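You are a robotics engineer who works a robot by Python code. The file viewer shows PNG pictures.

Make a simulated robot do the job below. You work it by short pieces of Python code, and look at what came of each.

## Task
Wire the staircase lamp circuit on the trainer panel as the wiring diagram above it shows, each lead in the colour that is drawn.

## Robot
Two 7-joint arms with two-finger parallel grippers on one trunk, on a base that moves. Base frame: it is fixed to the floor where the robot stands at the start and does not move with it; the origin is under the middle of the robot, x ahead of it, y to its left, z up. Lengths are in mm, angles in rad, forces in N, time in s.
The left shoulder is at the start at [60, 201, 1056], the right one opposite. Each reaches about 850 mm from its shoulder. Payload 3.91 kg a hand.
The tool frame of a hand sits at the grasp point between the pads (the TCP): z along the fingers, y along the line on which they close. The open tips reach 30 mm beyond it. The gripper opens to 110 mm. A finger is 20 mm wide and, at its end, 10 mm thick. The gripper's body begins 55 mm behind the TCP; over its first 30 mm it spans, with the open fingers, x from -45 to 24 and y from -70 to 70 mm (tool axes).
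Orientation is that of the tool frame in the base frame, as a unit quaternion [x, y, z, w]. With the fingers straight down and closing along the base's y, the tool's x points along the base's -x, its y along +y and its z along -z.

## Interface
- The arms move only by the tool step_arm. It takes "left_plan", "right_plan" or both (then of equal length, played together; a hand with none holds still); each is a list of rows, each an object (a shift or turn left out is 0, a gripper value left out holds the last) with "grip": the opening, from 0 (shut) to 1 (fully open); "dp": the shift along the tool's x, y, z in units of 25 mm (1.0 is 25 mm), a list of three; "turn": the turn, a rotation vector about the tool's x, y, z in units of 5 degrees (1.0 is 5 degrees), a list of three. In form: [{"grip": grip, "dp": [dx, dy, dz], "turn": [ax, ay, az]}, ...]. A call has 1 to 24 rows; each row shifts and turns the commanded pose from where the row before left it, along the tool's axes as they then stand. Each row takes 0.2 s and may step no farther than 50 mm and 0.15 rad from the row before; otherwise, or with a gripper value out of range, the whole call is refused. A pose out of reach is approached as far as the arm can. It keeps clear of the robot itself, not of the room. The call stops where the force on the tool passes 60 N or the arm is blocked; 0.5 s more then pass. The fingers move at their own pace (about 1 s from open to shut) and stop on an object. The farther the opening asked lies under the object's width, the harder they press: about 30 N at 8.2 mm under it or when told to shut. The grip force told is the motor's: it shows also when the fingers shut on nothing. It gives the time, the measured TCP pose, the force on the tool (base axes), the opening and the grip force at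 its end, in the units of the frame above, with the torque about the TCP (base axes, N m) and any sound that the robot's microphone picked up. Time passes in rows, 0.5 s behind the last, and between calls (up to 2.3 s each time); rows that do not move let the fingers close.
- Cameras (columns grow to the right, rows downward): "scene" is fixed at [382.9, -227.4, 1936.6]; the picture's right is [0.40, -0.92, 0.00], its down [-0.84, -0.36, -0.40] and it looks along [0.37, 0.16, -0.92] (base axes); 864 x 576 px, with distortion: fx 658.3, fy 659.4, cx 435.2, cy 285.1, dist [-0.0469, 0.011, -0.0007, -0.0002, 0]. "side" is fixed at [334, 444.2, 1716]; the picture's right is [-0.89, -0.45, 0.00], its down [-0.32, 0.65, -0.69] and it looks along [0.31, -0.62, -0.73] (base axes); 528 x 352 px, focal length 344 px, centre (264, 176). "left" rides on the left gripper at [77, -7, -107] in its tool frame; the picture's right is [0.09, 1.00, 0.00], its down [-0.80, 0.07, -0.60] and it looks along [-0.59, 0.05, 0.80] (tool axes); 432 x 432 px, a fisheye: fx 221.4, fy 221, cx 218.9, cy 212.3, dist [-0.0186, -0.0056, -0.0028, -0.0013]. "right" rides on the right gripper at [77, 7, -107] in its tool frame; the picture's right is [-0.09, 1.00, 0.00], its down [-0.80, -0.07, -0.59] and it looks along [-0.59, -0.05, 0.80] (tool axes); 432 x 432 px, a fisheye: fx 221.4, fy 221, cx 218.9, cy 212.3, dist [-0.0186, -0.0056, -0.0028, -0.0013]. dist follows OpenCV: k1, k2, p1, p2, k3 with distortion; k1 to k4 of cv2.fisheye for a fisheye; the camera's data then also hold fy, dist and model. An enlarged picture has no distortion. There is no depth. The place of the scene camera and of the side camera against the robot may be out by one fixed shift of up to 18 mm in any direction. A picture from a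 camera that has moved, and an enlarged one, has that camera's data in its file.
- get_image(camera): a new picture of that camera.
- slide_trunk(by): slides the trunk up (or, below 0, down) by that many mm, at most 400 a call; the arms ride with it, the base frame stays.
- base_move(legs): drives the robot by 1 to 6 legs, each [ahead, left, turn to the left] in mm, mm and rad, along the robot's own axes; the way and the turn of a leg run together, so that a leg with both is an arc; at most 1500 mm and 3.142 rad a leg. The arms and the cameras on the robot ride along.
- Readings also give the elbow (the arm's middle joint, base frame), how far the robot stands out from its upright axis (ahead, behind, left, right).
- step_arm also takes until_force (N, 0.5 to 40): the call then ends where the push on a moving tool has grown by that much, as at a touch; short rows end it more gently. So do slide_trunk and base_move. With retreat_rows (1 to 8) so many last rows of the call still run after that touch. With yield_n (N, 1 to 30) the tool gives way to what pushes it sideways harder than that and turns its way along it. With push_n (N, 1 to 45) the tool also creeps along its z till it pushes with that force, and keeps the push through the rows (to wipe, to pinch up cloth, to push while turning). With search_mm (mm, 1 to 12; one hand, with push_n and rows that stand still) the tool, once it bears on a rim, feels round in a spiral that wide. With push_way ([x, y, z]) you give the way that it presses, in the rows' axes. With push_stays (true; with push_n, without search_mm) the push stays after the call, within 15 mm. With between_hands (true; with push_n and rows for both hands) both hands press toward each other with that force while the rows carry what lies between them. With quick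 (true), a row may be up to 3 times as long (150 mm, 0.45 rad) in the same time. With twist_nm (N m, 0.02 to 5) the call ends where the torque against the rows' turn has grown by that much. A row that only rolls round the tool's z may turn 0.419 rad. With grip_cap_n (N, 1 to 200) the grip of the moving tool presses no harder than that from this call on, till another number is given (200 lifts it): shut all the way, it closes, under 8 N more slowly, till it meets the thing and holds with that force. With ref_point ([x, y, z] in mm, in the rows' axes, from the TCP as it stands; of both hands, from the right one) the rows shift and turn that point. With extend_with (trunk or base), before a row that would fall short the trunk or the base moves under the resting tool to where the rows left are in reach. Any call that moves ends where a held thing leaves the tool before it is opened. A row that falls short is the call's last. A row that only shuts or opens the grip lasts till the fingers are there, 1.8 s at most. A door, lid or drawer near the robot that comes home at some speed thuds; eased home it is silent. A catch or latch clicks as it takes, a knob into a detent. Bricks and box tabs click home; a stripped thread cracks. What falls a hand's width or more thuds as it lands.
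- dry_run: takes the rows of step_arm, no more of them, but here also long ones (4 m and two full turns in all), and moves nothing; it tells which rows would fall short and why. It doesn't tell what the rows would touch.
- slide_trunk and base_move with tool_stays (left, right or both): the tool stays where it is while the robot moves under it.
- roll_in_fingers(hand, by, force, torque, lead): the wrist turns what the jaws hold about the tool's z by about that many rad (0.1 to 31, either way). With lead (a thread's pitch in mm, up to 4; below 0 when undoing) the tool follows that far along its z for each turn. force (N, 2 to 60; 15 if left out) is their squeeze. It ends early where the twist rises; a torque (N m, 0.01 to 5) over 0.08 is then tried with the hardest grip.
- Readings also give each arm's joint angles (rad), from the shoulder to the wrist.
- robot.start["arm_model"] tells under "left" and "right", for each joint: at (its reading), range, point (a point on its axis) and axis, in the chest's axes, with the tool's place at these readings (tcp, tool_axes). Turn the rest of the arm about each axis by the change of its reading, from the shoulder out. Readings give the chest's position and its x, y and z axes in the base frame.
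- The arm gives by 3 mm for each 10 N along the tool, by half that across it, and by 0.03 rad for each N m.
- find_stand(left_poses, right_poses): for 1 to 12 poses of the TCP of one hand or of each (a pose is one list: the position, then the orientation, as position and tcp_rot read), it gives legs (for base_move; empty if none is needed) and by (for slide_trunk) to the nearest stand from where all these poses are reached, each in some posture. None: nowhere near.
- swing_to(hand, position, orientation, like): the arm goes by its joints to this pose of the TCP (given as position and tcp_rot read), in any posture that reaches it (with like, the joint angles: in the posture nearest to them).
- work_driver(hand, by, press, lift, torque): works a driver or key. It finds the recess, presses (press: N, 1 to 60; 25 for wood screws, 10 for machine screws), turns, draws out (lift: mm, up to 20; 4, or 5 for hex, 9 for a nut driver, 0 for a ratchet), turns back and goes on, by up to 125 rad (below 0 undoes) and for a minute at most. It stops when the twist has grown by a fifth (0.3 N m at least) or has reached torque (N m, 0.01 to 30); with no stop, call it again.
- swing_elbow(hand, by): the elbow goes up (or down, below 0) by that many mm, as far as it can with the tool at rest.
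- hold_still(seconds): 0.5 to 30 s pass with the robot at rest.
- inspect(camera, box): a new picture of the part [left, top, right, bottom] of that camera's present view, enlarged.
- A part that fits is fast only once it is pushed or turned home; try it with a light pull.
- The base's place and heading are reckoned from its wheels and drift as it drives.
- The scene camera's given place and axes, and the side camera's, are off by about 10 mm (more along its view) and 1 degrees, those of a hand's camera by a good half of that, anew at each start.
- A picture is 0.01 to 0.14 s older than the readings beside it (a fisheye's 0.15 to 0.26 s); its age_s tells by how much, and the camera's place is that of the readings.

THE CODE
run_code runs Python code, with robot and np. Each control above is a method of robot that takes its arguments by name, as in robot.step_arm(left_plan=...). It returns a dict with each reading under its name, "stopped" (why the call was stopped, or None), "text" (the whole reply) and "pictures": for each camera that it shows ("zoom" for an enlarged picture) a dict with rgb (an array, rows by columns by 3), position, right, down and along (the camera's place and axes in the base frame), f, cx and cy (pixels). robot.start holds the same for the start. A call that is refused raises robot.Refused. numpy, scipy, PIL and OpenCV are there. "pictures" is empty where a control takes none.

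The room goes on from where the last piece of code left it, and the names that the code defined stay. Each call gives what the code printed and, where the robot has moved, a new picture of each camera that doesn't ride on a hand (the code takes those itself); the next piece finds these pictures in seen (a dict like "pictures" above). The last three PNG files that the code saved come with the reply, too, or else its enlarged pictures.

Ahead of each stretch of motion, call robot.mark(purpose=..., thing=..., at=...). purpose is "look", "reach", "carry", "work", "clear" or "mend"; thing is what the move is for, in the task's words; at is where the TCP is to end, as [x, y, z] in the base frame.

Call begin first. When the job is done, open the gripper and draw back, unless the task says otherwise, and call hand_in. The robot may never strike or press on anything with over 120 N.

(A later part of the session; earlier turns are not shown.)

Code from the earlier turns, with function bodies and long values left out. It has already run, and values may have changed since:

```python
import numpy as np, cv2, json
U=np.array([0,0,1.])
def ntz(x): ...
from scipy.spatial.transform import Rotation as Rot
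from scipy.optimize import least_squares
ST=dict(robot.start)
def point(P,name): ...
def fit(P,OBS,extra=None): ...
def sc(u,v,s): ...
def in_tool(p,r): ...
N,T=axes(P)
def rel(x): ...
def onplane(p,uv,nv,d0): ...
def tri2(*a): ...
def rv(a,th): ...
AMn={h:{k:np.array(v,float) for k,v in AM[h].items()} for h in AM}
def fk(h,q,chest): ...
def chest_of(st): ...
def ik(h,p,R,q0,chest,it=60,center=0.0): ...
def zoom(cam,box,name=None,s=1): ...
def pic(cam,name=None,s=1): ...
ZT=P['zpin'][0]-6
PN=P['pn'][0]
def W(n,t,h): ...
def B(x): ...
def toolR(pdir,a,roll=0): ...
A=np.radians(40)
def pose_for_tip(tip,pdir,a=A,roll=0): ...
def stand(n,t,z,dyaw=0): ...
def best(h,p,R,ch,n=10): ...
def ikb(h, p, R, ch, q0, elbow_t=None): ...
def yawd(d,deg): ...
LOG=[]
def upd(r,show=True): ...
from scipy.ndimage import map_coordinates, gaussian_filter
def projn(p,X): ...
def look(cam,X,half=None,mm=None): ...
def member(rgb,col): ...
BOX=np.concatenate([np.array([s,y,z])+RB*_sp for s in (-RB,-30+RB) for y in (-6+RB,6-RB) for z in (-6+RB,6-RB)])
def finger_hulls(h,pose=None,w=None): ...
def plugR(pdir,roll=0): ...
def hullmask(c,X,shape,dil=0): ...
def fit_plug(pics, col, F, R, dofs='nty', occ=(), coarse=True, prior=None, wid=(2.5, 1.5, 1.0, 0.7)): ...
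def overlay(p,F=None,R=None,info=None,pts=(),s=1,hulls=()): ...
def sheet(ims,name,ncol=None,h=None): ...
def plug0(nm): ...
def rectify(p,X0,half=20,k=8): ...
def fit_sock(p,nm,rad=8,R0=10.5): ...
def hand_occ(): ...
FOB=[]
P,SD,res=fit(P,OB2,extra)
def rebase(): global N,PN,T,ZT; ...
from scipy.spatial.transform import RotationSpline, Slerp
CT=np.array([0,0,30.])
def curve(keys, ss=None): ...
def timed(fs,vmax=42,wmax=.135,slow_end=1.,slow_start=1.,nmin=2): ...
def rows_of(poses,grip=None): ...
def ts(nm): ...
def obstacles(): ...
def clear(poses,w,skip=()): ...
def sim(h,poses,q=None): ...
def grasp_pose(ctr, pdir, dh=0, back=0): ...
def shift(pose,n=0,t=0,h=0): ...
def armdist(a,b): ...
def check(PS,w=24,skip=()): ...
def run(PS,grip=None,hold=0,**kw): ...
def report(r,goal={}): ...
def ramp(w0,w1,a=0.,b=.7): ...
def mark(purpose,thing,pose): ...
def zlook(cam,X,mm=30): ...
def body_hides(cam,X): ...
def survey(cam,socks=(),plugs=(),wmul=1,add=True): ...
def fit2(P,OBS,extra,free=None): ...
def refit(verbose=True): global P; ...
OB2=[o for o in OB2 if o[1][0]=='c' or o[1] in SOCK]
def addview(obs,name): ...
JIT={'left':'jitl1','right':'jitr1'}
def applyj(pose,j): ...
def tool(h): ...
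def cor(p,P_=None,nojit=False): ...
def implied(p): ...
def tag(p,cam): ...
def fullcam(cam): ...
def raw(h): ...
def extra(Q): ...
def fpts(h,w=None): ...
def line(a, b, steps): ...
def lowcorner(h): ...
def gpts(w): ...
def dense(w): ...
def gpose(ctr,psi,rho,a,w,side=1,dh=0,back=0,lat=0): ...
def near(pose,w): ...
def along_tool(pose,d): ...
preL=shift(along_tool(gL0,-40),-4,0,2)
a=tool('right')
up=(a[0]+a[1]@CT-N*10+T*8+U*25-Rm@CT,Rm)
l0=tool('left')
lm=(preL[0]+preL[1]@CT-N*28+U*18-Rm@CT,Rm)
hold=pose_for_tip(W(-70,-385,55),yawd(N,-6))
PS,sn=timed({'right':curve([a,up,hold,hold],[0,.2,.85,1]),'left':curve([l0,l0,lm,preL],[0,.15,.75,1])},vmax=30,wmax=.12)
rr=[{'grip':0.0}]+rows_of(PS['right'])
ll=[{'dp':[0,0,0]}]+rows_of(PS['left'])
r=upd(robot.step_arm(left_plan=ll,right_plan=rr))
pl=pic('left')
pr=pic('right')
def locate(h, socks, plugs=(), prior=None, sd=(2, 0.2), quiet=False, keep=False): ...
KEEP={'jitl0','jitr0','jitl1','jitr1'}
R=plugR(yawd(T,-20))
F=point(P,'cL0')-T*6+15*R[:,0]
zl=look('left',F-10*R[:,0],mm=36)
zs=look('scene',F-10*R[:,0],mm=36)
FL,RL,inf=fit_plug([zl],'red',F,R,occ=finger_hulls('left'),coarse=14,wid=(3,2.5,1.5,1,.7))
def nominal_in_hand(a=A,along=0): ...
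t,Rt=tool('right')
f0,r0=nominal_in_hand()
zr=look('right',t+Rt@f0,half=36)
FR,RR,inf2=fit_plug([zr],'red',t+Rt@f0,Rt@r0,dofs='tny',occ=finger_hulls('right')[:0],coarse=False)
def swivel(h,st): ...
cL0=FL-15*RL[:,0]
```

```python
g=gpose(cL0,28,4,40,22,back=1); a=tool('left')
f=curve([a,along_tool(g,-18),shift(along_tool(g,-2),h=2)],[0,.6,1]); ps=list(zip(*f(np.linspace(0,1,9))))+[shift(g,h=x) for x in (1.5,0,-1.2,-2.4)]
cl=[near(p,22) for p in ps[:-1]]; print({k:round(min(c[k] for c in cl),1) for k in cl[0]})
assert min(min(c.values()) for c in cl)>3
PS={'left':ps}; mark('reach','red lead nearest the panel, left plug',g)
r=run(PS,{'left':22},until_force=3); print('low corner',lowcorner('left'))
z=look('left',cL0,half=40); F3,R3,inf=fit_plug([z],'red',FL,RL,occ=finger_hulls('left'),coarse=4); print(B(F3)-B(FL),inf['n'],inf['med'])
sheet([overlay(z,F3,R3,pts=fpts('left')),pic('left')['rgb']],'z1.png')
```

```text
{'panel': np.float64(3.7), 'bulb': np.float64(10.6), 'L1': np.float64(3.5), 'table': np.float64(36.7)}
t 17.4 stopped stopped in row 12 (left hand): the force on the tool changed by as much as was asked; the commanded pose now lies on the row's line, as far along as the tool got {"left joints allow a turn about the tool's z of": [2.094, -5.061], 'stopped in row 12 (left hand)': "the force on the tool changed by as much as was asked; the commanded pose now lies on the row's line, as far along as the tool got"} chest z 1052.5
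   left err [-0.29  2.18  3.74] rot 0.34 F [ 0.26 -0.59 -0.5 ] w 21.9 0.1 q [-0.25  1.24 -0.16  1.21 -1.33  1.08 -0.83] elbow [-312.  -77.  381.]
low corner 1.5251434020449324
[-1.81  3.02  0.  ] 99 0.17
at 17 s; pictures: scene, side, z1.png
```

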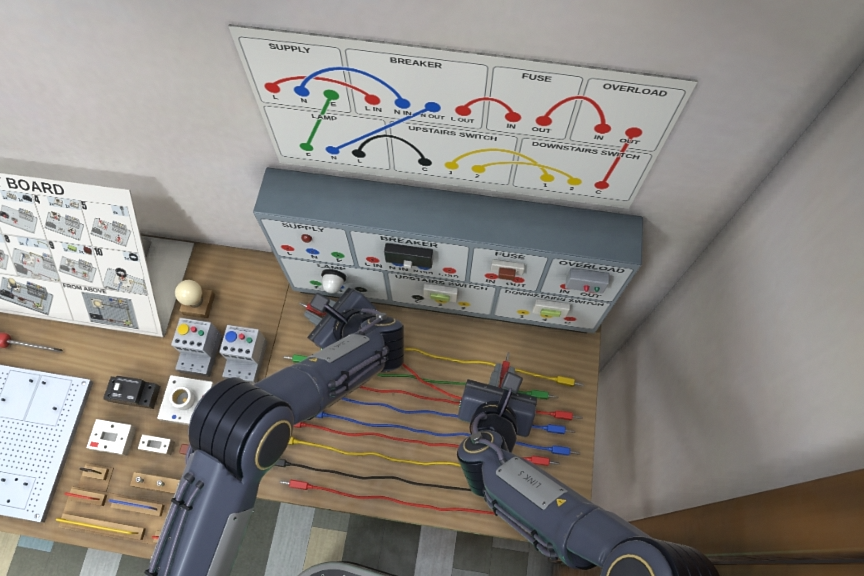

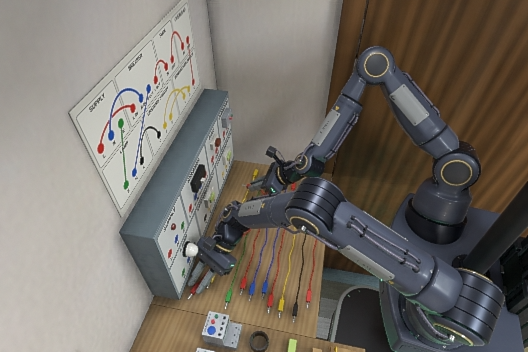

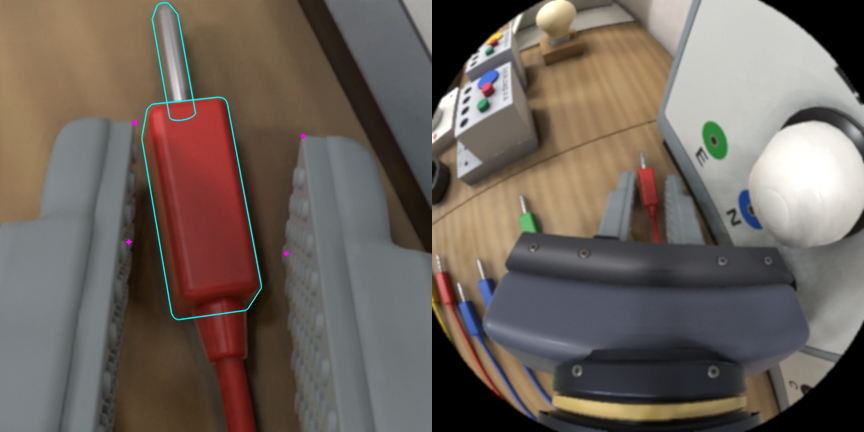

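```python
EST={'left':g,'right':tool('right')}
def swiv(pts):
    d=pts[5]-pts[1]; d/=np.linalg.norm(d); e=pts[3]-pts[1]; e=e-d*(e@d); u=U-d*(U@d)
    return np.arctan2(np.cross(u,e)@d,u@e)
def iks(h,p,R,q0,ch,sw):
    lo,hi=AMn[h]['range'].T
    def f(q):
        x,Rx,pts,ax=fk(h,q,ch)
        return np.r_[(p-x),300*Rot.from_matrix(R@Rx.T).as_rotvec(),30*(swiv(pts)-sw),.05*(q-q0)]
    s=least_squares(f,np.clip(q0,lo+.03,hi-.03),bounds=(lo+.02,hi-.02),xtol=1e-4,ftol=1e-4); x,Rx,pts,ax=fk(h,s.x,ch)
    return s.x,np.linalg.norm(s.fun[:6]),pts
cp,cR=chest_of(ST); qi=np.array([0,.9,.1,1.5,-1.7,.6,-1.5])
for dz in (0,-60):
  for sw in (15,25,36):
    out=[]
    for nm,pose in [(s+str(ro),pose_for_tip(point(P,s)+N*dn,N,A,np.radians(ro))) for s,ro,dn in (('DC',-20,-10),('D2',-20,-10),('D1',0,-10),('D1',-20,-10),('OI',-20,-10),('FI',0,-10),('UC',0,-10))]+[('wait',pose_for_tip(W(-110,-540,110),yawd(N,-35))),('R9',grasp_pose(point(P,'cR9'),-T)),('R3',grasp_pose(point(P,'cR3'),-T))]:
        q,e,pts=iks('right',*pose,qi,(cp+U*dz,cR),np.radians(sw)); out.append(f'{nm}: {q[3:].round(1).tolist()} el {B(pts[3])[:2].round().tolist()}'+(' ERR' if e>1 else ''))
    print('dz',dz,'sw',sw,'\n   ','\n    '.join(' | '.join(out[k:k+3]) for k in range(0,len(out),3)))
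```

```text
dz 0 sw 15 
    DC-20: [1.6, -2.4, 0.4, -1.3] el [-410.0, -478.0] | D2-20: [1.6, -2.3, 0.5, -1.3] el [-404.0, -455.0] | D10: [1.6, -2.6, 0.3, -0.8] el [-411.0, -462.0]
    D1-20: [1.6, -2.2, 0.6, -1.3] el [-399.0, -431.0] | OI-20: [1.6, -1.6, 0.4, -2.0] el [-472.0, -460.0] | FI0: [1.6, -1.3, 0.3, -1.9] el [-466.0, -431.0]
    UC0: [1.5, -1.9, 0.5, -1.1] el [-394.0, -352.0] | wait: [1.9, -2.0, 0.7, -0.9] el [-462.0, -478.0] | R9: [2.0, -1.3, 1.2, -0.2] el [-390.0, -404.0]
    R3: [1.2, -1.2, 1.3, -0.7] el [-351.0, -399.0]
dz 0 sw 25 
    DC-20: [1.6, -2.3, 0.5, -1.5] el [-414.0, -516.0] | D2-20: [1.6, -2.2, 0.6, -1.5] el [-405.0, -494.0] | D10: [1.6, -2.4, 0.4, -1.1] el [-412.0, -501.0]
    D1-20: [1.6, -2.2, 0.7, -1.5] el [-396.0, -469.0] | OI-20: [1.6, -1.7, 0.5, -2.0] el [-469.0, -498.0] | FI0: [1.6, -1.5, 0.4, -1.8] el [-458.0, -468.0]
    UC0: [1.5, -2.0, 0.6, -1.2] el [-381.0, -385.0] | wait: [1.9, -2.0, 0.8, -1.0] el [-464.0, -521.0] | R9: [2.0, -1.4, 1.3, -0.2] el [-384.0, -448.0]
    R3: [1.2, -1.3, 1.4, -0.7] el [-348.0, -430.0]
dz 0 sw 36 
    DC-20: [1.6, -2.3, 0.7, -1.6] el [-418.0, -555.0] | D2-20: [1.6, -2.3, 0.7, -1.6] el [-405.0, -533.0] | D10: [1.6, -2.3, 0.5, -1.3] el [-413.0, -540.0]
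    D1-20: [1.6, -2.2, 0.8, -1.6] el [-393.0, -508.0] | OI-20: [1.6, -1.8, 0.7, -2.1] el [-464.0, -536.0] | FI0: [1.6, -1.6, 0.6, -1.8] el [-448.0, -505.0]
    UC0: [1.5, -2.0, 0.7, -1.3] el [-369.0, -419.0] | wait: [1.9, -2.0, 0.9, -1.1] el [-465.0, -564.0] | R9: [2.0, -1.5, 1.5, -0.2] el [-380.0, -494.0]
    R3: [1.2, -1.5, 1.5, -0.7] el [-347.0, -461.0]
dz -60 sw 15 
    DC-20: [1.6, -2.1, 0.4, -1.6] el [-441.0, -476.0] | D2-20: [1.6, -2.0, 0.5, -1.6] el [-435.0, -455.0] | D10: [1.6, -2.1, 0.2, -1.2] el [-442.0, -462.0]
    D1-20: [1.6, -1.9, 0.5, -1.6] el [-430.0, -434.0] | OI-20: [1.5, -1.3, 0.5, -2.4] el [-497.0, -458.0] | FI0: [1.5, -1.0, 0.4, -2.3] el [-491.0, -432.0]
    UC0: [1.5, -1.7, 0.5, -1.4] el [-419.0, -362.0] | wait: [1.9, -1.7, 0.6, -1.2] el [-501.0, -475.0] | R9: [2.0, -1.2, 1.2, -0.3] el [-430.0, -415.0]
    R3: [1.3, -1.2, 1.4, -0.8] el [-371.0, -403.0]
dz -60 sw 25 
    DC-20: [1.6, -2.1, 0.5, -1.7] el [-443.0, -514.0] | D2-20: [1.6, -2.0, 0.6, -1.7] el [-434.0, -494.0] | D10: [1.6, -2.0, 0.3, -1.5] el [-441.0, -501.0]
    D1-20: [1.6, -2.0, 0.6, -1.7] el [-425.0, -473.0] | OI-20: [1.5, -1.4, 0.6, -2.3] el [-493.0, -494.0] | FI0: [1.5, -1.2, 0.5, -2.1] el [-481.0, -468.0]
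    UC0: [1.5, -1.8, 0.6, -1.5] el [-405.0, -395.0] | wait: [1.9, -1.8, 0.8, -1.2] el [-501.0, -518.0] | R9: [2.0, -1.3, 1.4, -0.3] el [-421.0, -459.0]
    R3: [1.3, -1.3, 1.5, -0.8] el [-366.0, -435.0]
dz -60 sw 36 
    DC-20: [1.6, -2.1, 0.6, -1.8] el [-444.0, -554.0] | D2-20: [1.6, -2.1, 0.7, -1.8] el [-431.0, -533.0] | D10: [1.6, -2.0, 0.5, -1.6] el [-439.0, -540.0]
    D1-20: [1.6, -2.0, 0.8, -1.8] el [-419.0, -511.0] | OI-20: [1.5, -1.6, 0.7, -2.3] el [-486.0, -531.0] | FI0: [1.5, -1.4, 0.6, -2.1] el [-469.0, -503.0]
    UC0: [1.5, -1.9, 0.7, -1.5] el [-389.0, -428.0] | wait: [1.9, -1.9, 0.9, -1.3] el [-498.0, -561.0] | R9: [2.0, -1.4, 1.5, -0.3] el [-413.0, -504.0]
    R3: [1.3, -1.5, 1.6, -0.7] el [-363.0, -467.0]
at 17 s; pictures: none, as the robot has not moved
```

```python
def sync(h):
    # this stop's correction, from the pose that the last rows aimed at
    t,R=raw(h); key=f'jit{h[0]}{len(LOG)}d'; P[key]=np.r_[EST[h][0]-t,np.degrees(Rot.from_matrix(EST[h][1]@R.T).as_rotvec())]; JIT[h]=key
    return P[key]
def extra(Q):
    f=Q['fing']; r=list((f-[0,9.5,0,30])/[.3,1,.7,.5])
    for p,sx,s,q in FOB:
        t,R=p['tool']; r+=list((projn(cor(p,Q,True),t+R@np.array([f[0]+sx*f[1],s*(p['grip']/2+f[2]),f[3]]))-q)/(2*p['f']/1500))
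    for k in KEEP: r+=list(Q[k]/[1.3,1.3,1.3,.2,.2,.2])
    return r
def refit(verbose=True):
    global P
    P,SD,res=fit2(P,OB2,extra,free=lambda k:k[0] not in 'LR' and (not k.startswith('jit') or k in KEEP)); rebase()
    if verbose: print({k:(P[k].round(2).tolist()) for k in SD if k[:2] not in('cL','cR') and k[0] not in 'j'},'rms',np.sqrt(np.mean(res**2)).round(2))
HELD={'right':(raw('right')[1].T@(FR-t),None)}
t,Rt=EST['right']; HELD['right']=(Rt.T@(FR-t),Rt.T@RR); HELD['left']=nominal_in_hand(along=1)
def plug_pose(h,tip,pdir,roll=0):
    f,r=HELD[h]; Rp=plugR(pdir,np.radians(roll)); R=Rp@r.T
    return tip-18*Rp[:,0]-R@f,R
def tip_of(h,pose=None):
    t,R=pose or tool(h); f,r=HELD[h]; return t+R@(f+18*r[:,0])
_g0=gpts
def clear(poses,w,skip=(),h=None):
    G,nf=_g0(w); best={}
    if h and HELD.get(h): f,r=HELD[h]; G=np.r_[[f+r@np.array(v,float) for v in ([18,0,0],[9,0,0],[0,6,6],[0,-6,6],[0,6,-6],[0,-6,-6])],G]; nf+=6
    ob=obstacles()
    for k,(p,R) in enumerate(poses):
        X=p+G@R.T; b=np.stack([X@N-PN,X@T,X[:,2]-ZT],1)
        ds={n:np.linalg.norm(np.maximum(0,np.maximum(np.array(lo)-b,b-np.array(hi))),axis=1).min() for n,(lo,hi) in ob.items() if n not in skip}
        ds['table(body)']=b[nf:,2].min(); ds['table(fing)']=b[:nf,2].min()
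        for n,d in ds.items():
            if n not in best or d<best[n][0]: best[n]=(round(float(d),1),k)
    return {n:v for n,v in best.items() if v[0]<18}
def sim(h,poses):
    q=np.array(ST[h+'_joint angles']); ch=chest_of(ST); sw=swiv(fk(h,q,ch)[2]); out=[]
    for p,R in poses: q,e,pts=iks(h,p,R,q,ch,sw); out.append((q,e,pts))
    return out
def check(PS,w=22,skip=()):
    n=len(next(iter(PS.values()))); full={h:PS.get(h,[EST[h]]*n) for h in ('left','right')}; SS={h:sim(h,full[h]) if h in PS else sim(h,full[h][:1])*n for h in full}
    dd=[armdist(*[(SS[h][k][2],*full[h][k]) for h in full]) for k in range(n)]; el=min(B(s[2][3])[1] for s in SS['right'])
    print('rows',n-1,'arms apart',round(min(dd)),'at',int(np.argmin(dd)),'R elbow t',round(el)); ok=min(dd)>130 and el>-530 and n<=25
    for h in PS:
        cl=clear(PS[h],11 if HELD.get(h) else w,skip,h); e=max(s[1] for s in SS[h]); Q=np.array([s[0] for s in SS[h]])
        print('  ',h,cl,'ikerr',round(e,1),'q end',Q[-1].round(1),'min J4 J5 J6 J7',Q.min(0)[3:].round(2)); ok&=e<2 and all(v[0]>3 for k,v in cl.items() if k!='table(fing)')
    txt=robot.dry_run(**{h+'_plan':rows_of(PS[h])[:24] for h in PS})['text']
    if txt!='every row is in reach': print(txt); ok=False
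    return ok
def report(r,goal={}):
    ex={k:r[k] for k in r if k not in robot.start and k!='pictures' and 'joints allow' not in k and not k.startswith('stopped in')}
    print('t',r['clock'],'stopped',r['stopped'],ex,'chest z',r['chest position'][2])
    for h in goal:
        p,R=raw(h); f=np.array(r[h+'_wrist_force'])
        print('  ',h,'cam-goal',ntz(p-goal[h][0]).round(1),'read-goal',ntz(r[h+'_position']-goal[h][0]).round(1),'F',ntz(f).round(1),'w',r[h+'_gripper_width'],r[h+'_gripper_force'],'q',np.array(r[h+'_joint angles']).round(1),'elbow',B(r[h+'_elbow']).round(),'sw',round(swivel(h,r)))
def run(PS,grip=None,hold=0,first=None,last=None,**kw):
    plans={}
    for h in PS:
        g=(grip or {}).get(h); plans[h+'_plan']=rows_of(PS[h],g)+[{'dp':[0,0,0]}]*hold
        if first: plans[h+'_plan']=[{'grip':first[h]/110} if h in first else {'dp':[0,0,0]}]+plans[h+'_plan']
        if last: plans[h+'_plan']=plans[h+'_plan']+last.get(h,[{'dp':[0,0,0]}]*len(next(iter(last.values()))))
    r=upd(robot.step_arm(**plans,**kw)); report(r,{h:PS[h][-1] for h in PS})
    for h in PS: EST[h]=PS[h][-1]
    for h in EST: sync(h)
    return r
def blend(a,b,s,C):
    R=Slerp([0,1],Rot.from_matrix([a[1],b[1]]))(s).as_matrix(); return C-R@CT,R
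def Cof(p): return p[0]+p[1]@CT
mark('carry','red lead for BREAKER L OUT to FUSE IN (elbow in from the door)',EST['right'])
r=upd(robot.swing_elbow(hand='right',by=35)); report(r,{'right':EST['right']})
for h in EST: sync(h)
l0=EST['left']; r0_=EST['right']
lw=plug_pose('left',W(-45,-150,195),N); rp=plug_pose('right',point(P,'FI')-N*12,N)
l1=blend(l0,lw,.08,Cof(along_tool(l0,-25))-N*8); l2=blend(l0,lw,.6,W(-105,-105,110))
rm=blend(r0_,rp,.6,W(-90,-355,165))
PS,sn=timed({'left':curve([l0,l1,l2,lw],[0,.2,.62,1]),'right':curve([r0_,rm,rp],[0,.62,1])},vmax=32,wmax=.12); print(check(PS))
print([round(min(near(p,11).values()),1) for p in PS['left'][:7]])
```

```text
t 18.5 stopped None {} chest z 1052.0
   right cam-goal [0.9 0.4 0.3] read-goal [0.1 0.7 0.8] F [ 0.4 -0.1  0.1] w 10.9 29.7 q [-0.1  0.9  0.   1.9 -2.5  0.6 -0.8] elbow [-415. -467.  470.] sw 21
rows 12 arms apart 130 at 12 R elbow t -469
   left {'panel': (3.7, 0), 'bulb': (6.8, 0), 'table(fing)': (0.4, 0)} ikerr 0.0 q end [-0.5  0.6 -0.3  1.8 -1.6  0.5 -1.4] min J4 J5 J6 J7 [ 1.2  -1.76  0.47 -1.36]
   right {'panel': (12.0, 12)} ikerr 0.0 q end [-0.3  0.7  0.   1.6 -1.5  0.4 -1.8] min J4 J5 J6 J7 [ 1.59 -2.48  0.42 -1.79]
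False
[np.float64(3.7), np.float64(5.8), np.float64(5.9), np.float64(19.6), np.float64(37.0), np.float64(56.9), np.float64(61.7)]
at 19 s; pictures: scene, side
```

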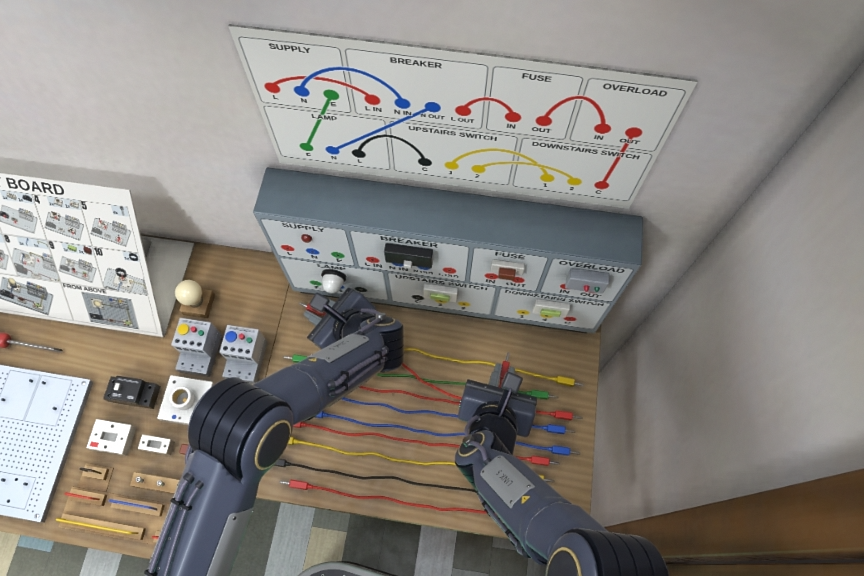

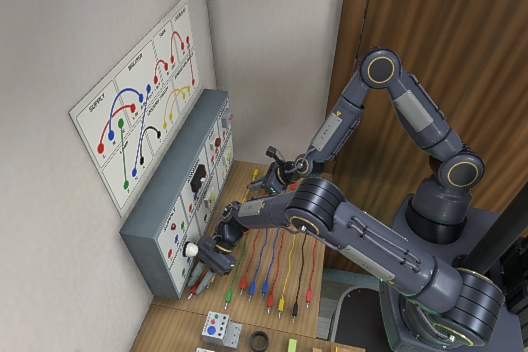

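```python
mark('carry','red lead for BREAKER L OUT to FUSE IN',rp)
r=run(PS,first={'left':0})
def in_hand(h,col,other=None,sdh=.5,sdp=1.):
    # seat of the held plug, from this hand's camera (and the other's, if it has a view)
    t,Rt=tool(h); f,r=HELD[h]; F=t+Rt@f; R=Rt@r; z=look(h,F,half=36); pics=[z]; occ=[finger_hulls(h)[-1]]
    F1,R1,inf=fit_plug([z],col,F,R,dofs='tny',occ=occ,coarse=False,prior=[5,.5,.5,1,1,1.5],wid=(3,2,1.2,.7))
    f1,r1=Rt.T@(F1-t),Rt.T@R1; n0,m0=nominal_in_hand()
    print(h,'seat',(m0.T@(f1-n0)).round(2),np.degrees(Rot.from_matrix(m0.T@r1).as_rotvec()).round(1),inf['n'],inf['med']); HELD[h]=(f1,r1)
    return overlay(z,F1,R1,pts=fpts(h))
o,i1=locate('left',['SE','BLI','BNI','BNO','BLO','LL','UC','U1','U2','FI'],prior=P[JIT['left']],keep=True)
o,i2=locate('right',['BNO','BLO','FI','FO','OI','U2','U1','D1','D2'],prior=P[JIT['right']],keep=True)
ims=[in_hand('left','red'),in_hand('right','red')]
sheet([pic('left')['rgb'],pic('right')['rgb']]+ims,'z1.png',4,380)
```

```text
t 22.7 stopped None {} chest z 1052.2
   left cam-goal [-1.3  1.8 -2.2] read-goal [-1.4 -0.6 -1.4] F [ 0.4 -0.4  0.2] w 11.0 30.8 q [-0.5  0.6 -0.1  1.8 -1.7  0.5 -1.3] elbow [-445.    3.  546.] sw -15
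   right cam-goal [ 0.   3.1 -0.3] read-goal [-0.2  1.   0. ] F [-0.2 -0.6 -0.3] w 10.9 30.1 q [-0.4  0.7 -0.1  1.6 -1.4  0.3 -1.8] elbow [-472. -426.  527.] sw 15
left sees ['SE', 'BLI', 'BNI', 'BNO', 'BLO', 'LL', 'UC', 'U1', 'U2', 'FI'] corr [ 0.62 -1.91  1.63] [-0.09 -0.15 -0.09] sd [0.19 0.21 0.2 ] res 0.6
right sees ['BNO', 'BLO', 'FI', 'FO', 'OI', 'D1'] corr [ 0.12 -1.88  0.15] [-0.06  0.02  0.03] sd [0.17 0.23 0.21] res 0.3
left seat [ 1.45  0.54 -0.  ] [ 0.   0.  -0.8] 79 0.12
right seat [1.52 0.06 0.11] [ 0.  -0.   1.4] 80 0.21
at 23 s; pictures: scene, side, z1.png
```

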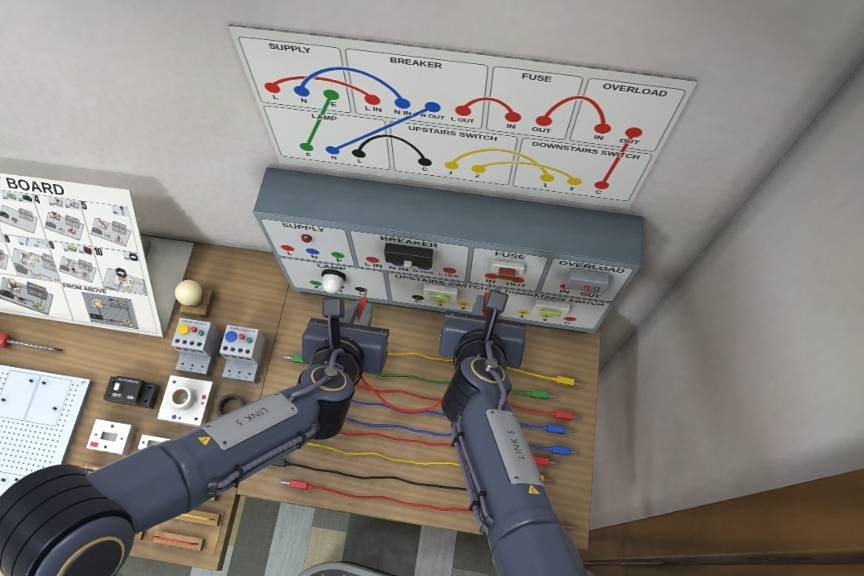

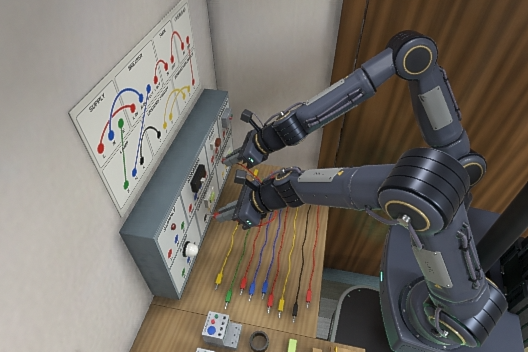

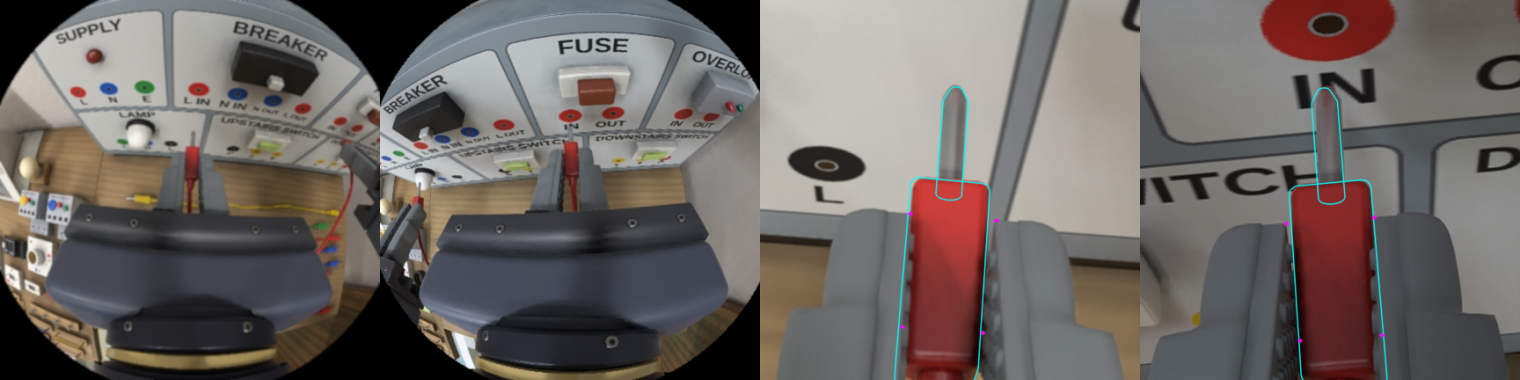

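```python
refit()
for h in EST: EST[h]=tool(h)
def other(h): return 'left' if h=='right' else 'right'
def views(h,cams=None,mm=28):
    t,Rt=tool(h); f,r=HELD[h]; F=t+Rt@f; R=Rt@r; out=[]
    for cam in cams or (h,other(h),'side','scene'):
        z=zlook(cam,F,mm)
        if z is not None: out.append(z)
    return out,F,R
ims=[]; VW={}
for h in ('right','left'):
    zs,F,R=views(h); VW[h]=zs; ims+=[overlay(z,F,R,s=432/z['rgb'].shape[0]) for z in zs]
    print(h,B(tip_of(h)))
print(B(point(P,'FI')))
sheet([i[:,(i.shape[1]-432)//2:][:,:432] for i in ims],'z1.png',4,380)
```

```text
{'ang': [14.76], 'pn': [742.32], 'ztop': [1004.04], 'zbot': [874.01], 'zpin': [805.26], 'pitch': [40.0], 'tS': [-16.15], 'tB': [-151.15], 'tF': [-336.14], 'tO': [-452.17], 'tLa': [-39.17], 'tU': [-219.29], 'tD': [-401.24], 'cscene': [11.78, 11.31, -12.1, -0.3, 0.38, 0.0], 'cside': [7.86, 4.53, -21.18, -0.1, -0.25, -0.12], 'cleft': [4.54, 0.43, -8.44, 0.06, 0.07, 0.1], 'cright': [-0.44, 0.21, -3.87, 0.23, -0.23, -0.54], 'fing': [-0.01, 9.72, 0.81, 30.08]} rms 0.42
right [ -11.87 -334.68  204.76]
left [ -45.07 -149.01  194.97]
[   0.   -336.14  204.78]
at 23 s; pictures: z1.png
```

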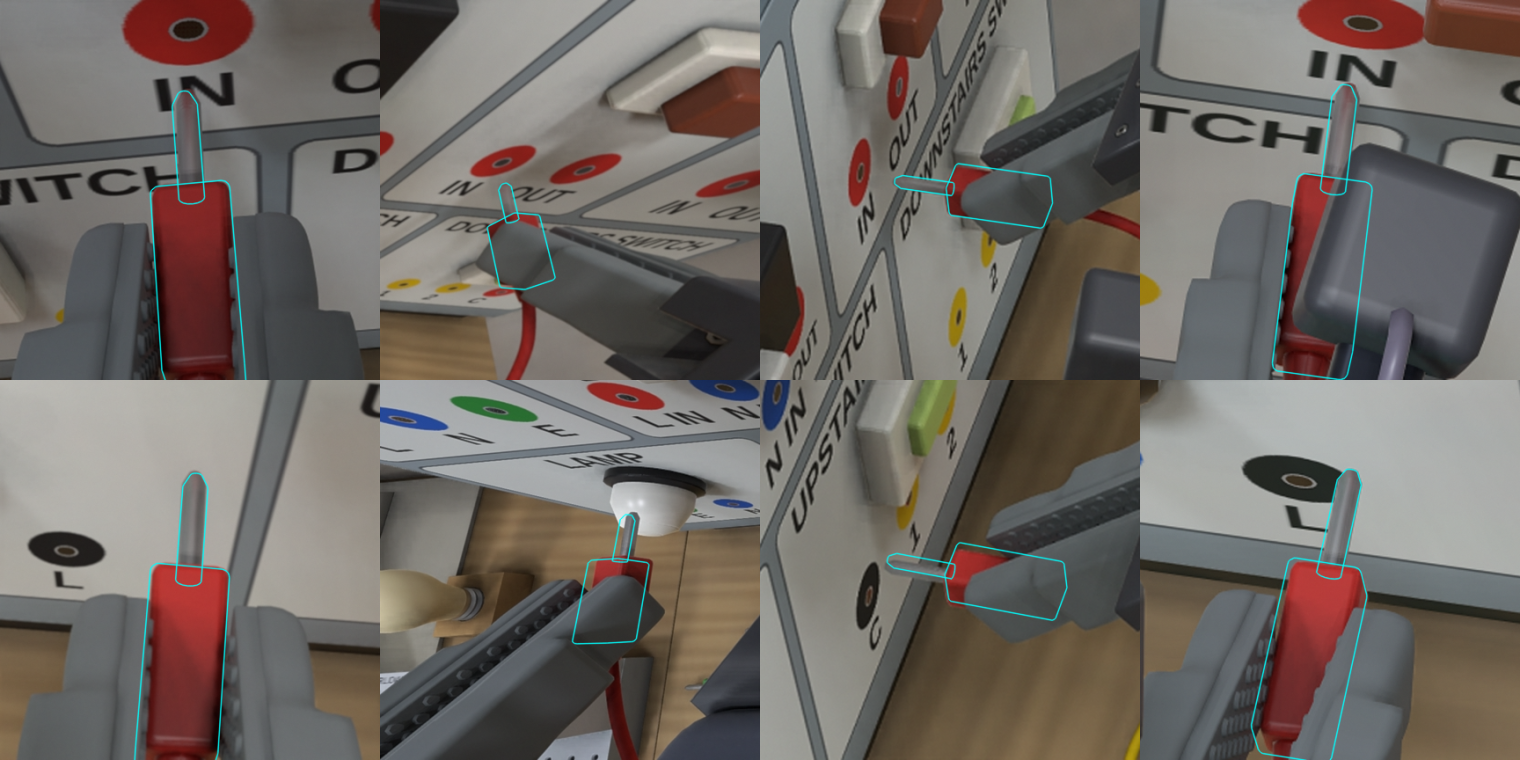

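```python
def tipcrop(z,X,d,mm=14,px=380,F=None,R=None):
    # crop about X, with a 2 mm scale; returns the picture and a way back to the zoom's pixels
    c=cor(z); uv=projn(c,X); k=c['f']/((X-c['position'])@c['along']); s=px/(2*mm*k)
    M=np.array([[s,0,px/2-s*uv[0]],[0,s,px/2-s*uv[1]]]); im=cv2.warpAffine(z['rgb'],M,(px,px),flags=cv2.INTER_CUBIC)
    lo,hi=np.percentile(im,[.5,99.5]); im=np.clip((im.astype(float)-lo)/(hi-lo)*255,0,255).astype(np.uint8)
    if F is not None:
        for Y in ([18,0,0],[9,0,0],[0,0,0]):
            q=projn(c,F+R@np.array(Y,float))*s+M[:,2]; cv2.circle(im,(int(q[0]*16),int(q[1]*16)),32,(0,255,255),-1,cv2.LINE_AA,4)
    return im,(lambda u,v:((u-M[0,2])/s,(v-M[1,2])/s))
ims=[]; BACK={}
for h in ('right','left'):
    t,Rt=tool(h); f,r=HELD[h]; F=t+Rt@f; R=Rt@r
    for k,z in enumerate(VW[h]):
        im,b=tipcrop(z,F+10*R[:,0],R[:,0],F=F,R=R); ims.append(im); BACK[h,k]=b
sheet(ims,'z1.png',4)
```

```text
at 23 s; pictures: z1.png
```

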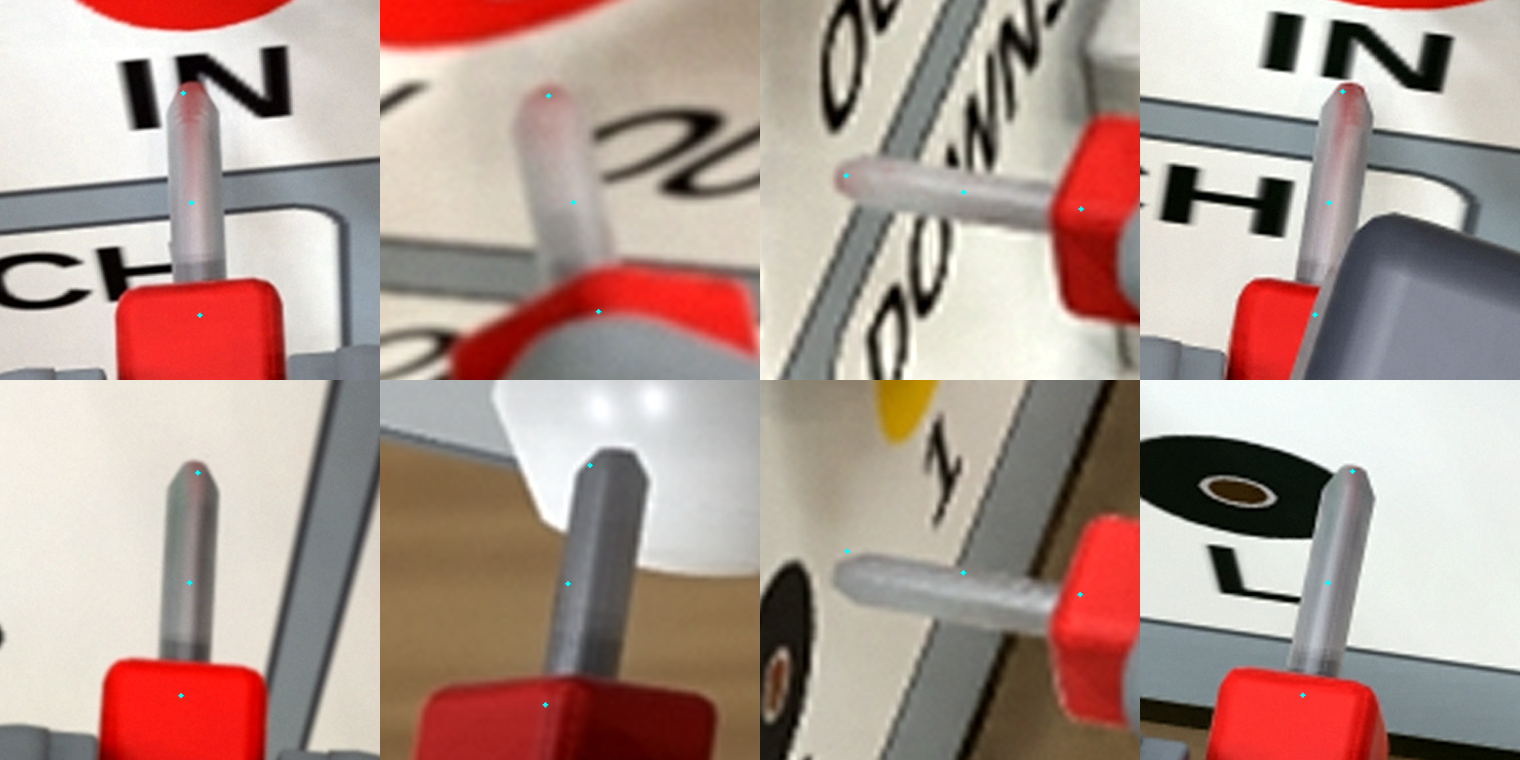

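```python
def pin_line(z,F,R,occ=(),rng_=3.5):
    c=cor(z); a,b=projn(c,F+3*R[:,0]),projn(c,F+15*R[:,0]); k=c['f']/((F+9*R[:,0]-c['position'])@c['along']); tn=(b-a)/np.linalg.norm(b-a); nr=np.array([tn[1],-tn[0]])
    rad=2*np.linalg.norm(np.linalg.pinv(np.array([projn(c,F+9*R[:,0]+e)-projn(c,F+9*R[:,0]) for e in np.eye(3)]).T)@nr)**-1/k
    s=np.linspace(0,1,25); u=np.arange(-7,7.001,.05); Q=a+s[:,None,None]*(b-a)+u[None,:,None]*k*nr
    im=gaussian_filter(z['rgb'].astype(float),(.6,.6,0)); st=np.stack([map_coordinates(im[...,j],[Q[...,1],Q[...,0]],order=1,mode='nearest') for j in range(3)],-1)
    g=np.linalg.norm(np.gradient(gaussian_filter(np.log(st+20),(0,3,0)),axis=1),axis=2); g=g/(g+.01)
    m=hullmask(c,F+BOX@R.T,im.shape[:2],2)
    for X in occ: m|=hullmask(c,X,m.shape,2)
    Q0=a+s[:,None]*(b-a); ok=np.array([0<q[0]<m.shape[1] and 0<q[1]<m.shape[0] and not m[int(q[1]),int(q[0])] for q in Q0])
    if ok.sum()<10: return None
    S=[]; cs=np.arange(-rng_,rng_+.01,.05); ds=np.arange(-1.2,1.21,.1); rows=np.nonzero(ok)[0]
    for d in ds:
        cc=cs[:,None]+d*(s[rows]-.5); e=[g[rows[None,:],np.clip(((cc+sg*rad+7)/.05).round().astype(int),0,len(u)-1)] for sg in(-1,1)]
        S.append(np.sqrt(np.median(e[0],1)*np.median(e[1],1))*.5+np.sqrt(e[0].mean(1)*e[1].mean(1))*.5)
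    S=gaussian_filter(np.array(S),(1,1.5),mode='nearest'); i,j=np.unravel_index(S.argmax(),S.shape)
    return dict(c=c,nr=nr,k=k,pts=[a+(cs[j]-ds[i]/2)*k*nr,b+(cs[j]+ds[i]/2)*k*nr],score=S[i,j],off=(cs[j],ds[i]),cam=z['cam'])
def seat(h,col,cams=None,show=True,use=None,sd=(3,.7,1.,1.5,1.)):
    zs,F,R=views(h,cams); t,Rt=tool(h)
    F,R,inf=fit_plug(zs[:1],col,F,R,dofs='tn',occ=[finger_hulls(h)[-1]],coarse=False,prior=[5,.7,.5,1,1,1.5],wid=(3,2,1.2,.7))
    L=[pin_line(z,F,R,finger_hulls(h)[:4]) for z in zs]; print(h,[(l['cam'],np.round(l['off'],2).tolist(),round(l['score'],2)) for l in L if l])
    L=[l for l in L if l and l['score']>.2 and (use is None or l['cam'] in use)]
    def mv(x): Rn=R@Rot.from_rotvec(np.radians([0,x[3],x[4]])).as_matrix(); return F-18*R[:,0]+R@x[:3]+18*Rn[:,0],Rn
    def f(x):
        Fn,Rn=mv(x); r=[]
        for l in L:
            e=[(projn(l['c'],Fn+s*Rn[:,0])-q)@l['nr']/l['k'] for s,q in zip((3,15),l['pts'])]
            r+=[(e[0]+e[1])/2/(.1 if l['cam']==h else .3),(e[1]-e[0])/(.15 if l['cam']==h else .25)]
        r+=[(projn(c,Fn+Rn@X)-q)@nr/k/.8 for c,X,q,nr,k in inf['pts'] if X[0]>-.8]
        return np.r_[r,x/np.array(sd)]
    s=least_squares(f,np.zeros(5),loss='soft_l1'); F,R=mv(s.x); HELD[h]=(Rt.T@(F-t),Rt.T@R); n0,m0=nominal_in_hand()
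    print('  seat',(m0.T@(HELD[h][0]-n0)).round(2),'tip',(m0.T@(HELD[h][0]+18*HELD[h][1][:,0]-n0)-[18,0,0]).round(2),'rot',np.degrees(Rot.from_matrix(m0.T@HELD[h][1]).as_rotvec()).round(1),'res',np.abs(s.fun[:2*len(L)]).max().round(1) if L else None,'tip at',B(tip_of(h)))
    return [tipcrop(z,F+10*R[:,0],None,px=240,F=F,R=R)[0] for z in zs]
ims=seat('right','red')+seat('left','red'); sheet(ims,'z1.png',4)
```

```text
right [('right', [-0.35, -0.4], np.float64(0.78)), ('left', [0.5, -0.5], np.float64(0.49)), ('side', [0.3, -0.1], np.float64(0.66)), ('scene', [-0.3, -0.3], np.float64(0.75))]
  seat [ 1.76 -0.08 -0.58] tip [ 1.76 -0.08 -0.54] rot [ 0.  -0.1  0. ] res 0.8 tip at [ -11.63 -335.25  204.11]
left [('left', [-0.0, 0.3], np.float64(0.83)), ('right', [-2.0, 0.3], np.float64(0.7)), ('side', [1.7, 0.0], np.float64(0.66)), ('scene', [-0.3, 0.2], np.float64(0.83))]
  seat [ 2.34  0.43 -1.9 ] tip [ 2.34  0.46 -1.86] rot [-0.  -0.1  0.1] res 2.1 tip at [ -44.16 -148.85  193.11]
at 23 s; pictures: z1.png
```

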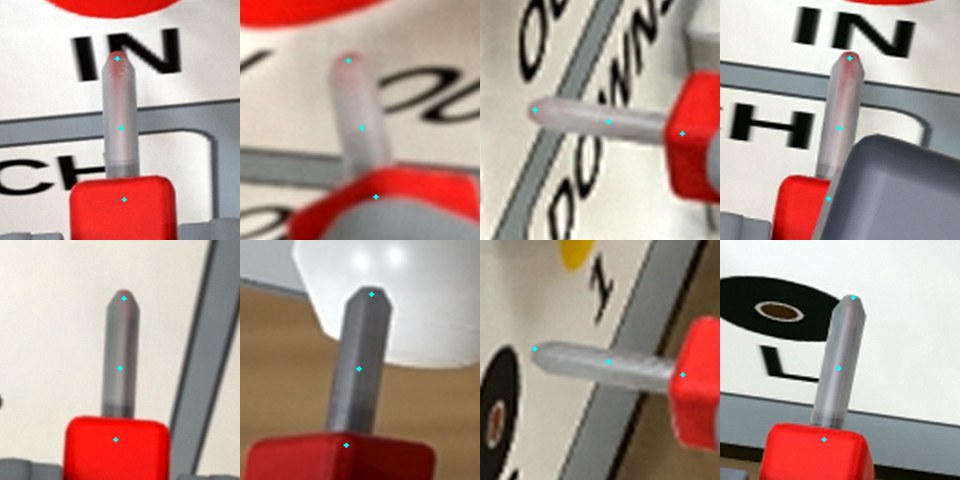

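```python
def insert_path(h,sock,depth=21,roll=None):
    a=tool(h); EST[h]=a; f,r=HELD[h]; Rp=a[1]@r
    if roll is None: R0=plugR(N); roll=np.degrees(np.arctan2(-(Rp[:,2]@R0[:,1]),Rp[:,2]@R0[:,2]))
    S=point(P,sock); d0=(tip_of(h,a)-S)@N; at=lambda d:plug_pose(h,S+N*d,N,roll)
    n1=max(2,int(np.ceil(np.linalg.norm(at(-4)[0]-a[0])/4.5))); lat=a[0]-at(d0)[0]; ps=[a]
    for k in range(1,n1+1):
        s=k/n1; p=at(d0+(-4-d0)*s); ps.append((p[0]+lat*(1-s)**1.5,Slerp([0,1],Rot.from_matrix([a[1],p[1]]))(s).as_matrix()))
    ds=[-1.5,.5,3,6.5,10,13.5,16,18]+list(np.arange(19.5,depth+.1,1.5))
    return ps+[at(d) for d in ds],at
ps,at=insert_path('right','FI'); print(len(ps),clear(ps[-3:],11,skip=('panel',)))
mark('work','red lead into FUSE IN',at(18))
r=run({'right':ps},until_force=10); print(r['text'].split('chest axes')[1])
def after(h,socks):
    P[JIT[h]]=np.zeros(6); locate(h,socks); EST[h]=tool(h); print('tip',B(tip_of(h)))
after('right',['BNO','BLO','FO','OI','U2','D1'])
S=point(P,'FI'); sheet([tipcrop(look(c,S-N*8,mm=30),S-N*8,None,mm=25)[0] for c in('right','left','side')],'z1.png')
```

```text
13 {'fuse': (11.6, 2)}
t 25.5 stopped stopped in row 11 (right hand): the force on the tool changed by as much as was asked; the commanded pose now lies on the row's line, as far along as the tool got {} chest z 1052.2
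   right cam-goal [-7.3  0.8  0.1] read-goal [-8.7 -1.1  1.2] F [-1.5  0.6 -1.3] w 10.9 29.9 q [-0.3  0.7 -0.   1.5 -1.3  0.4 -2. ] elbow [-451. -438.  513.] sw 18
: [[0.9912, 0.1326, -0.0022], [-0.1326, 0.9912, -0.0001], [0.0022, 0.0004, 1.0]]
stopped in row 11 (right hand): the force on the tool changed by as much as was asked; the commanded pose now lies on the row's line, as far along as the tool got
right sees ['BNO', 'BLO', 'FO', 'OI', 'D1'] corr [ 0.09 -0.83  0.28] [ 0.01 -0.06  0.11] sd [0.16 0.23 0.2 ] res 0.2
tip [  13.6  -336.14  204.77]
at 25 s; pictures: scene, side, z1.png
```

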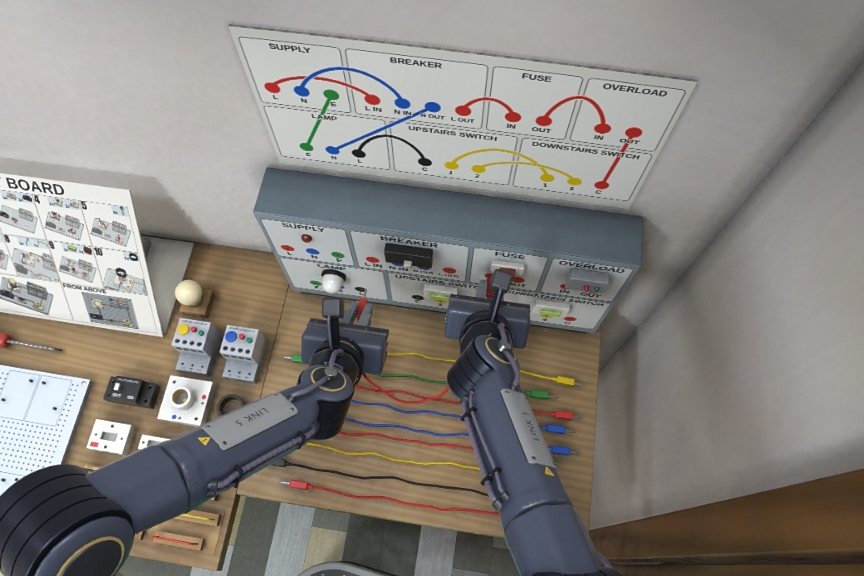

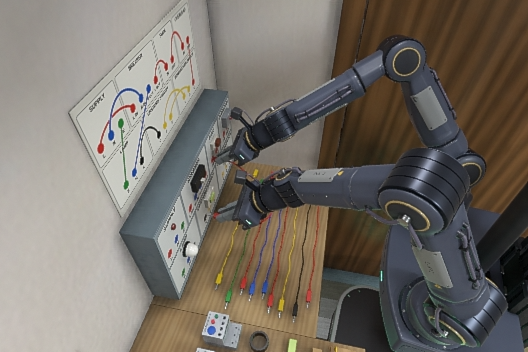

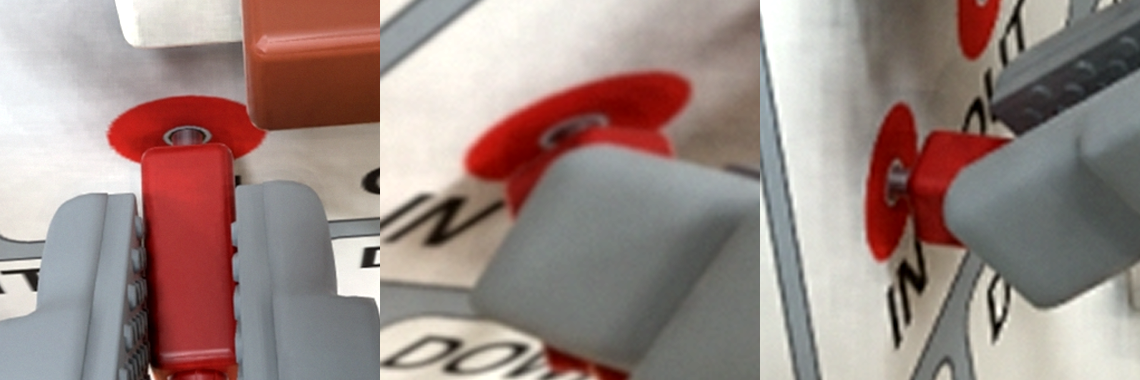

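```python
a=EST['right']; ps=[a]+[shift(a,n=d) for d in (2,4,6,7.5,9,10.5,12)]
r=run({'right':ps},until_force=25); print(r['text'].split('chest axes')[1])
after('right',['BNO','BLO','FO','OI','U2','D1'])
sheet([tipcrop(look(c,S-N*8,mm=30),S-N*8,None,mm=25)[0] for c in('right','left','side')],'z1.png')
```

```text
t 27.1 stopped None {'heard': 'snap'} chest z 1052.0
   right cam-goal [-9.   0.7 -0.7] read-goal [-9.2 -0.8  1.3] F [-21.4   0.1   0.9] w 10.9 29.7 q [-0.3  0.8 -0.   1.4 -1.2  0.4 -2.1] elbow [-450. -440.  511.] sw 19
: [[0.9912, 0.1324, 0.0001], [-0.1324, 0.9912, 0.0002], [-0.0001, -0.0002, 1.0]]
heard: snap
right sees ['BNO', 'BLO', 'OI', 'D1'] corr [ 0.93 -0.83  0.64] [-0.02 -0.15  0.11] sd [0.17 0.3  0.2 ] res 0.4
tip [  17.46 -336.18  204.65]
at 27 s; pictures: scene, side, z1.png
```

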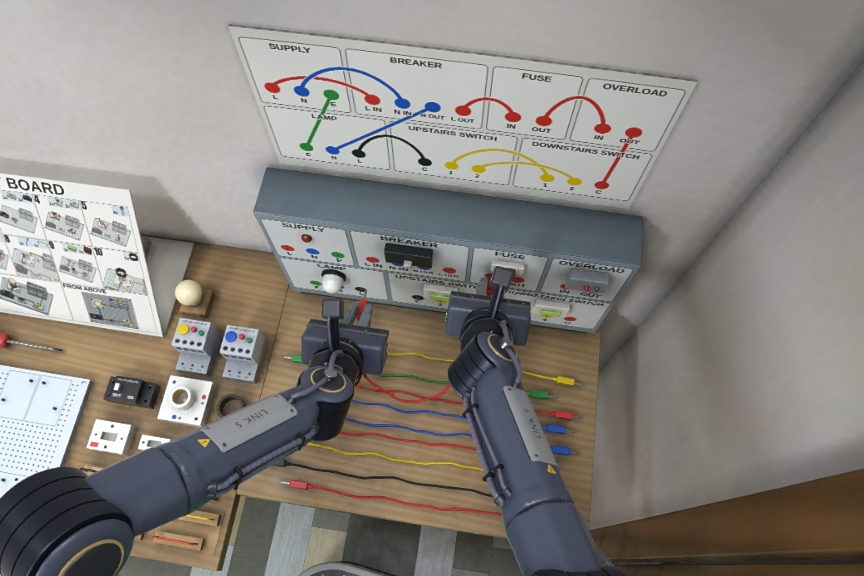

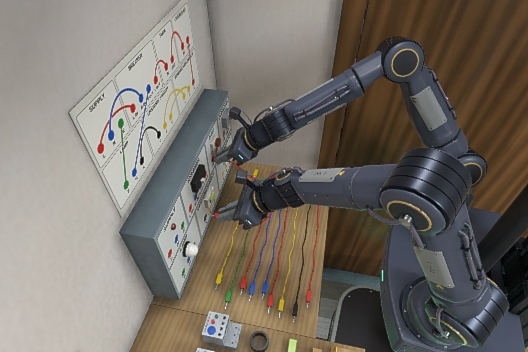

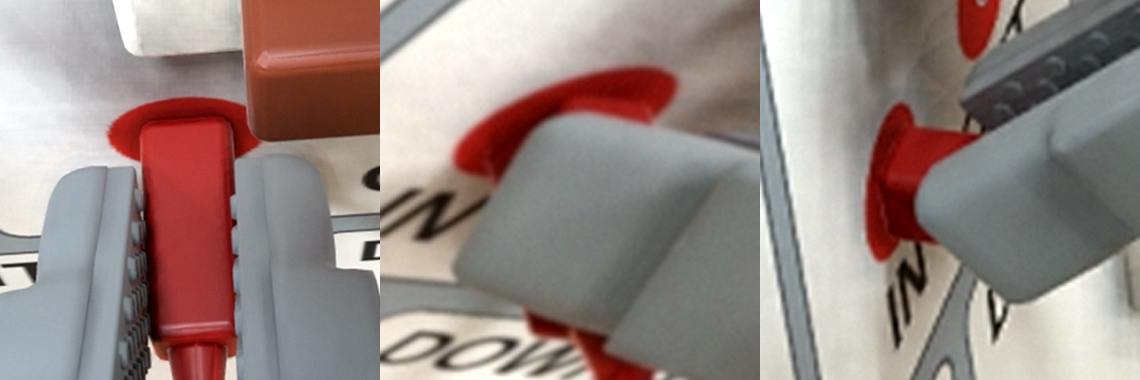

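```python
a=EST['right']; ps=[a]+[shift(a,n=d) for d in (-4,-7.5,-9.6)]
r=run({'right':ps},hold=2); after('right',['BNO','BLO','FO','OI','U2','D1'])
```

```text
t 28.2 stopped None {'left_mean force': [-0.17, 0.37, -0.21], 'right_mean force': [0.81, 1.59, -0.41]} chest z 1052.3
   right cam-goal [8.9 1.  0.1] read-goal [ 6.6 -1.3  0.5] F [ 2.2  0.7 -0.1] w 10.9 30.1 q [-0.3  0.7 -0.   1.5 -1.3  0.4 -2. ] elbow [-453. -439.  512.] sw 18
right sees ['BNO', 'BLO', 'FO', 'OI', 'D1'] corr [ 0.45 -1.03 -0.56] [-0.   -0.12  0.03] sd [0.16 0.23 0.19] res 0.3
tip [  17.43 -336.22  204.78]
at 28 s; pictures: scene, side, 303_zoom.png, 304_zoom.png, 305_zoom.png
```

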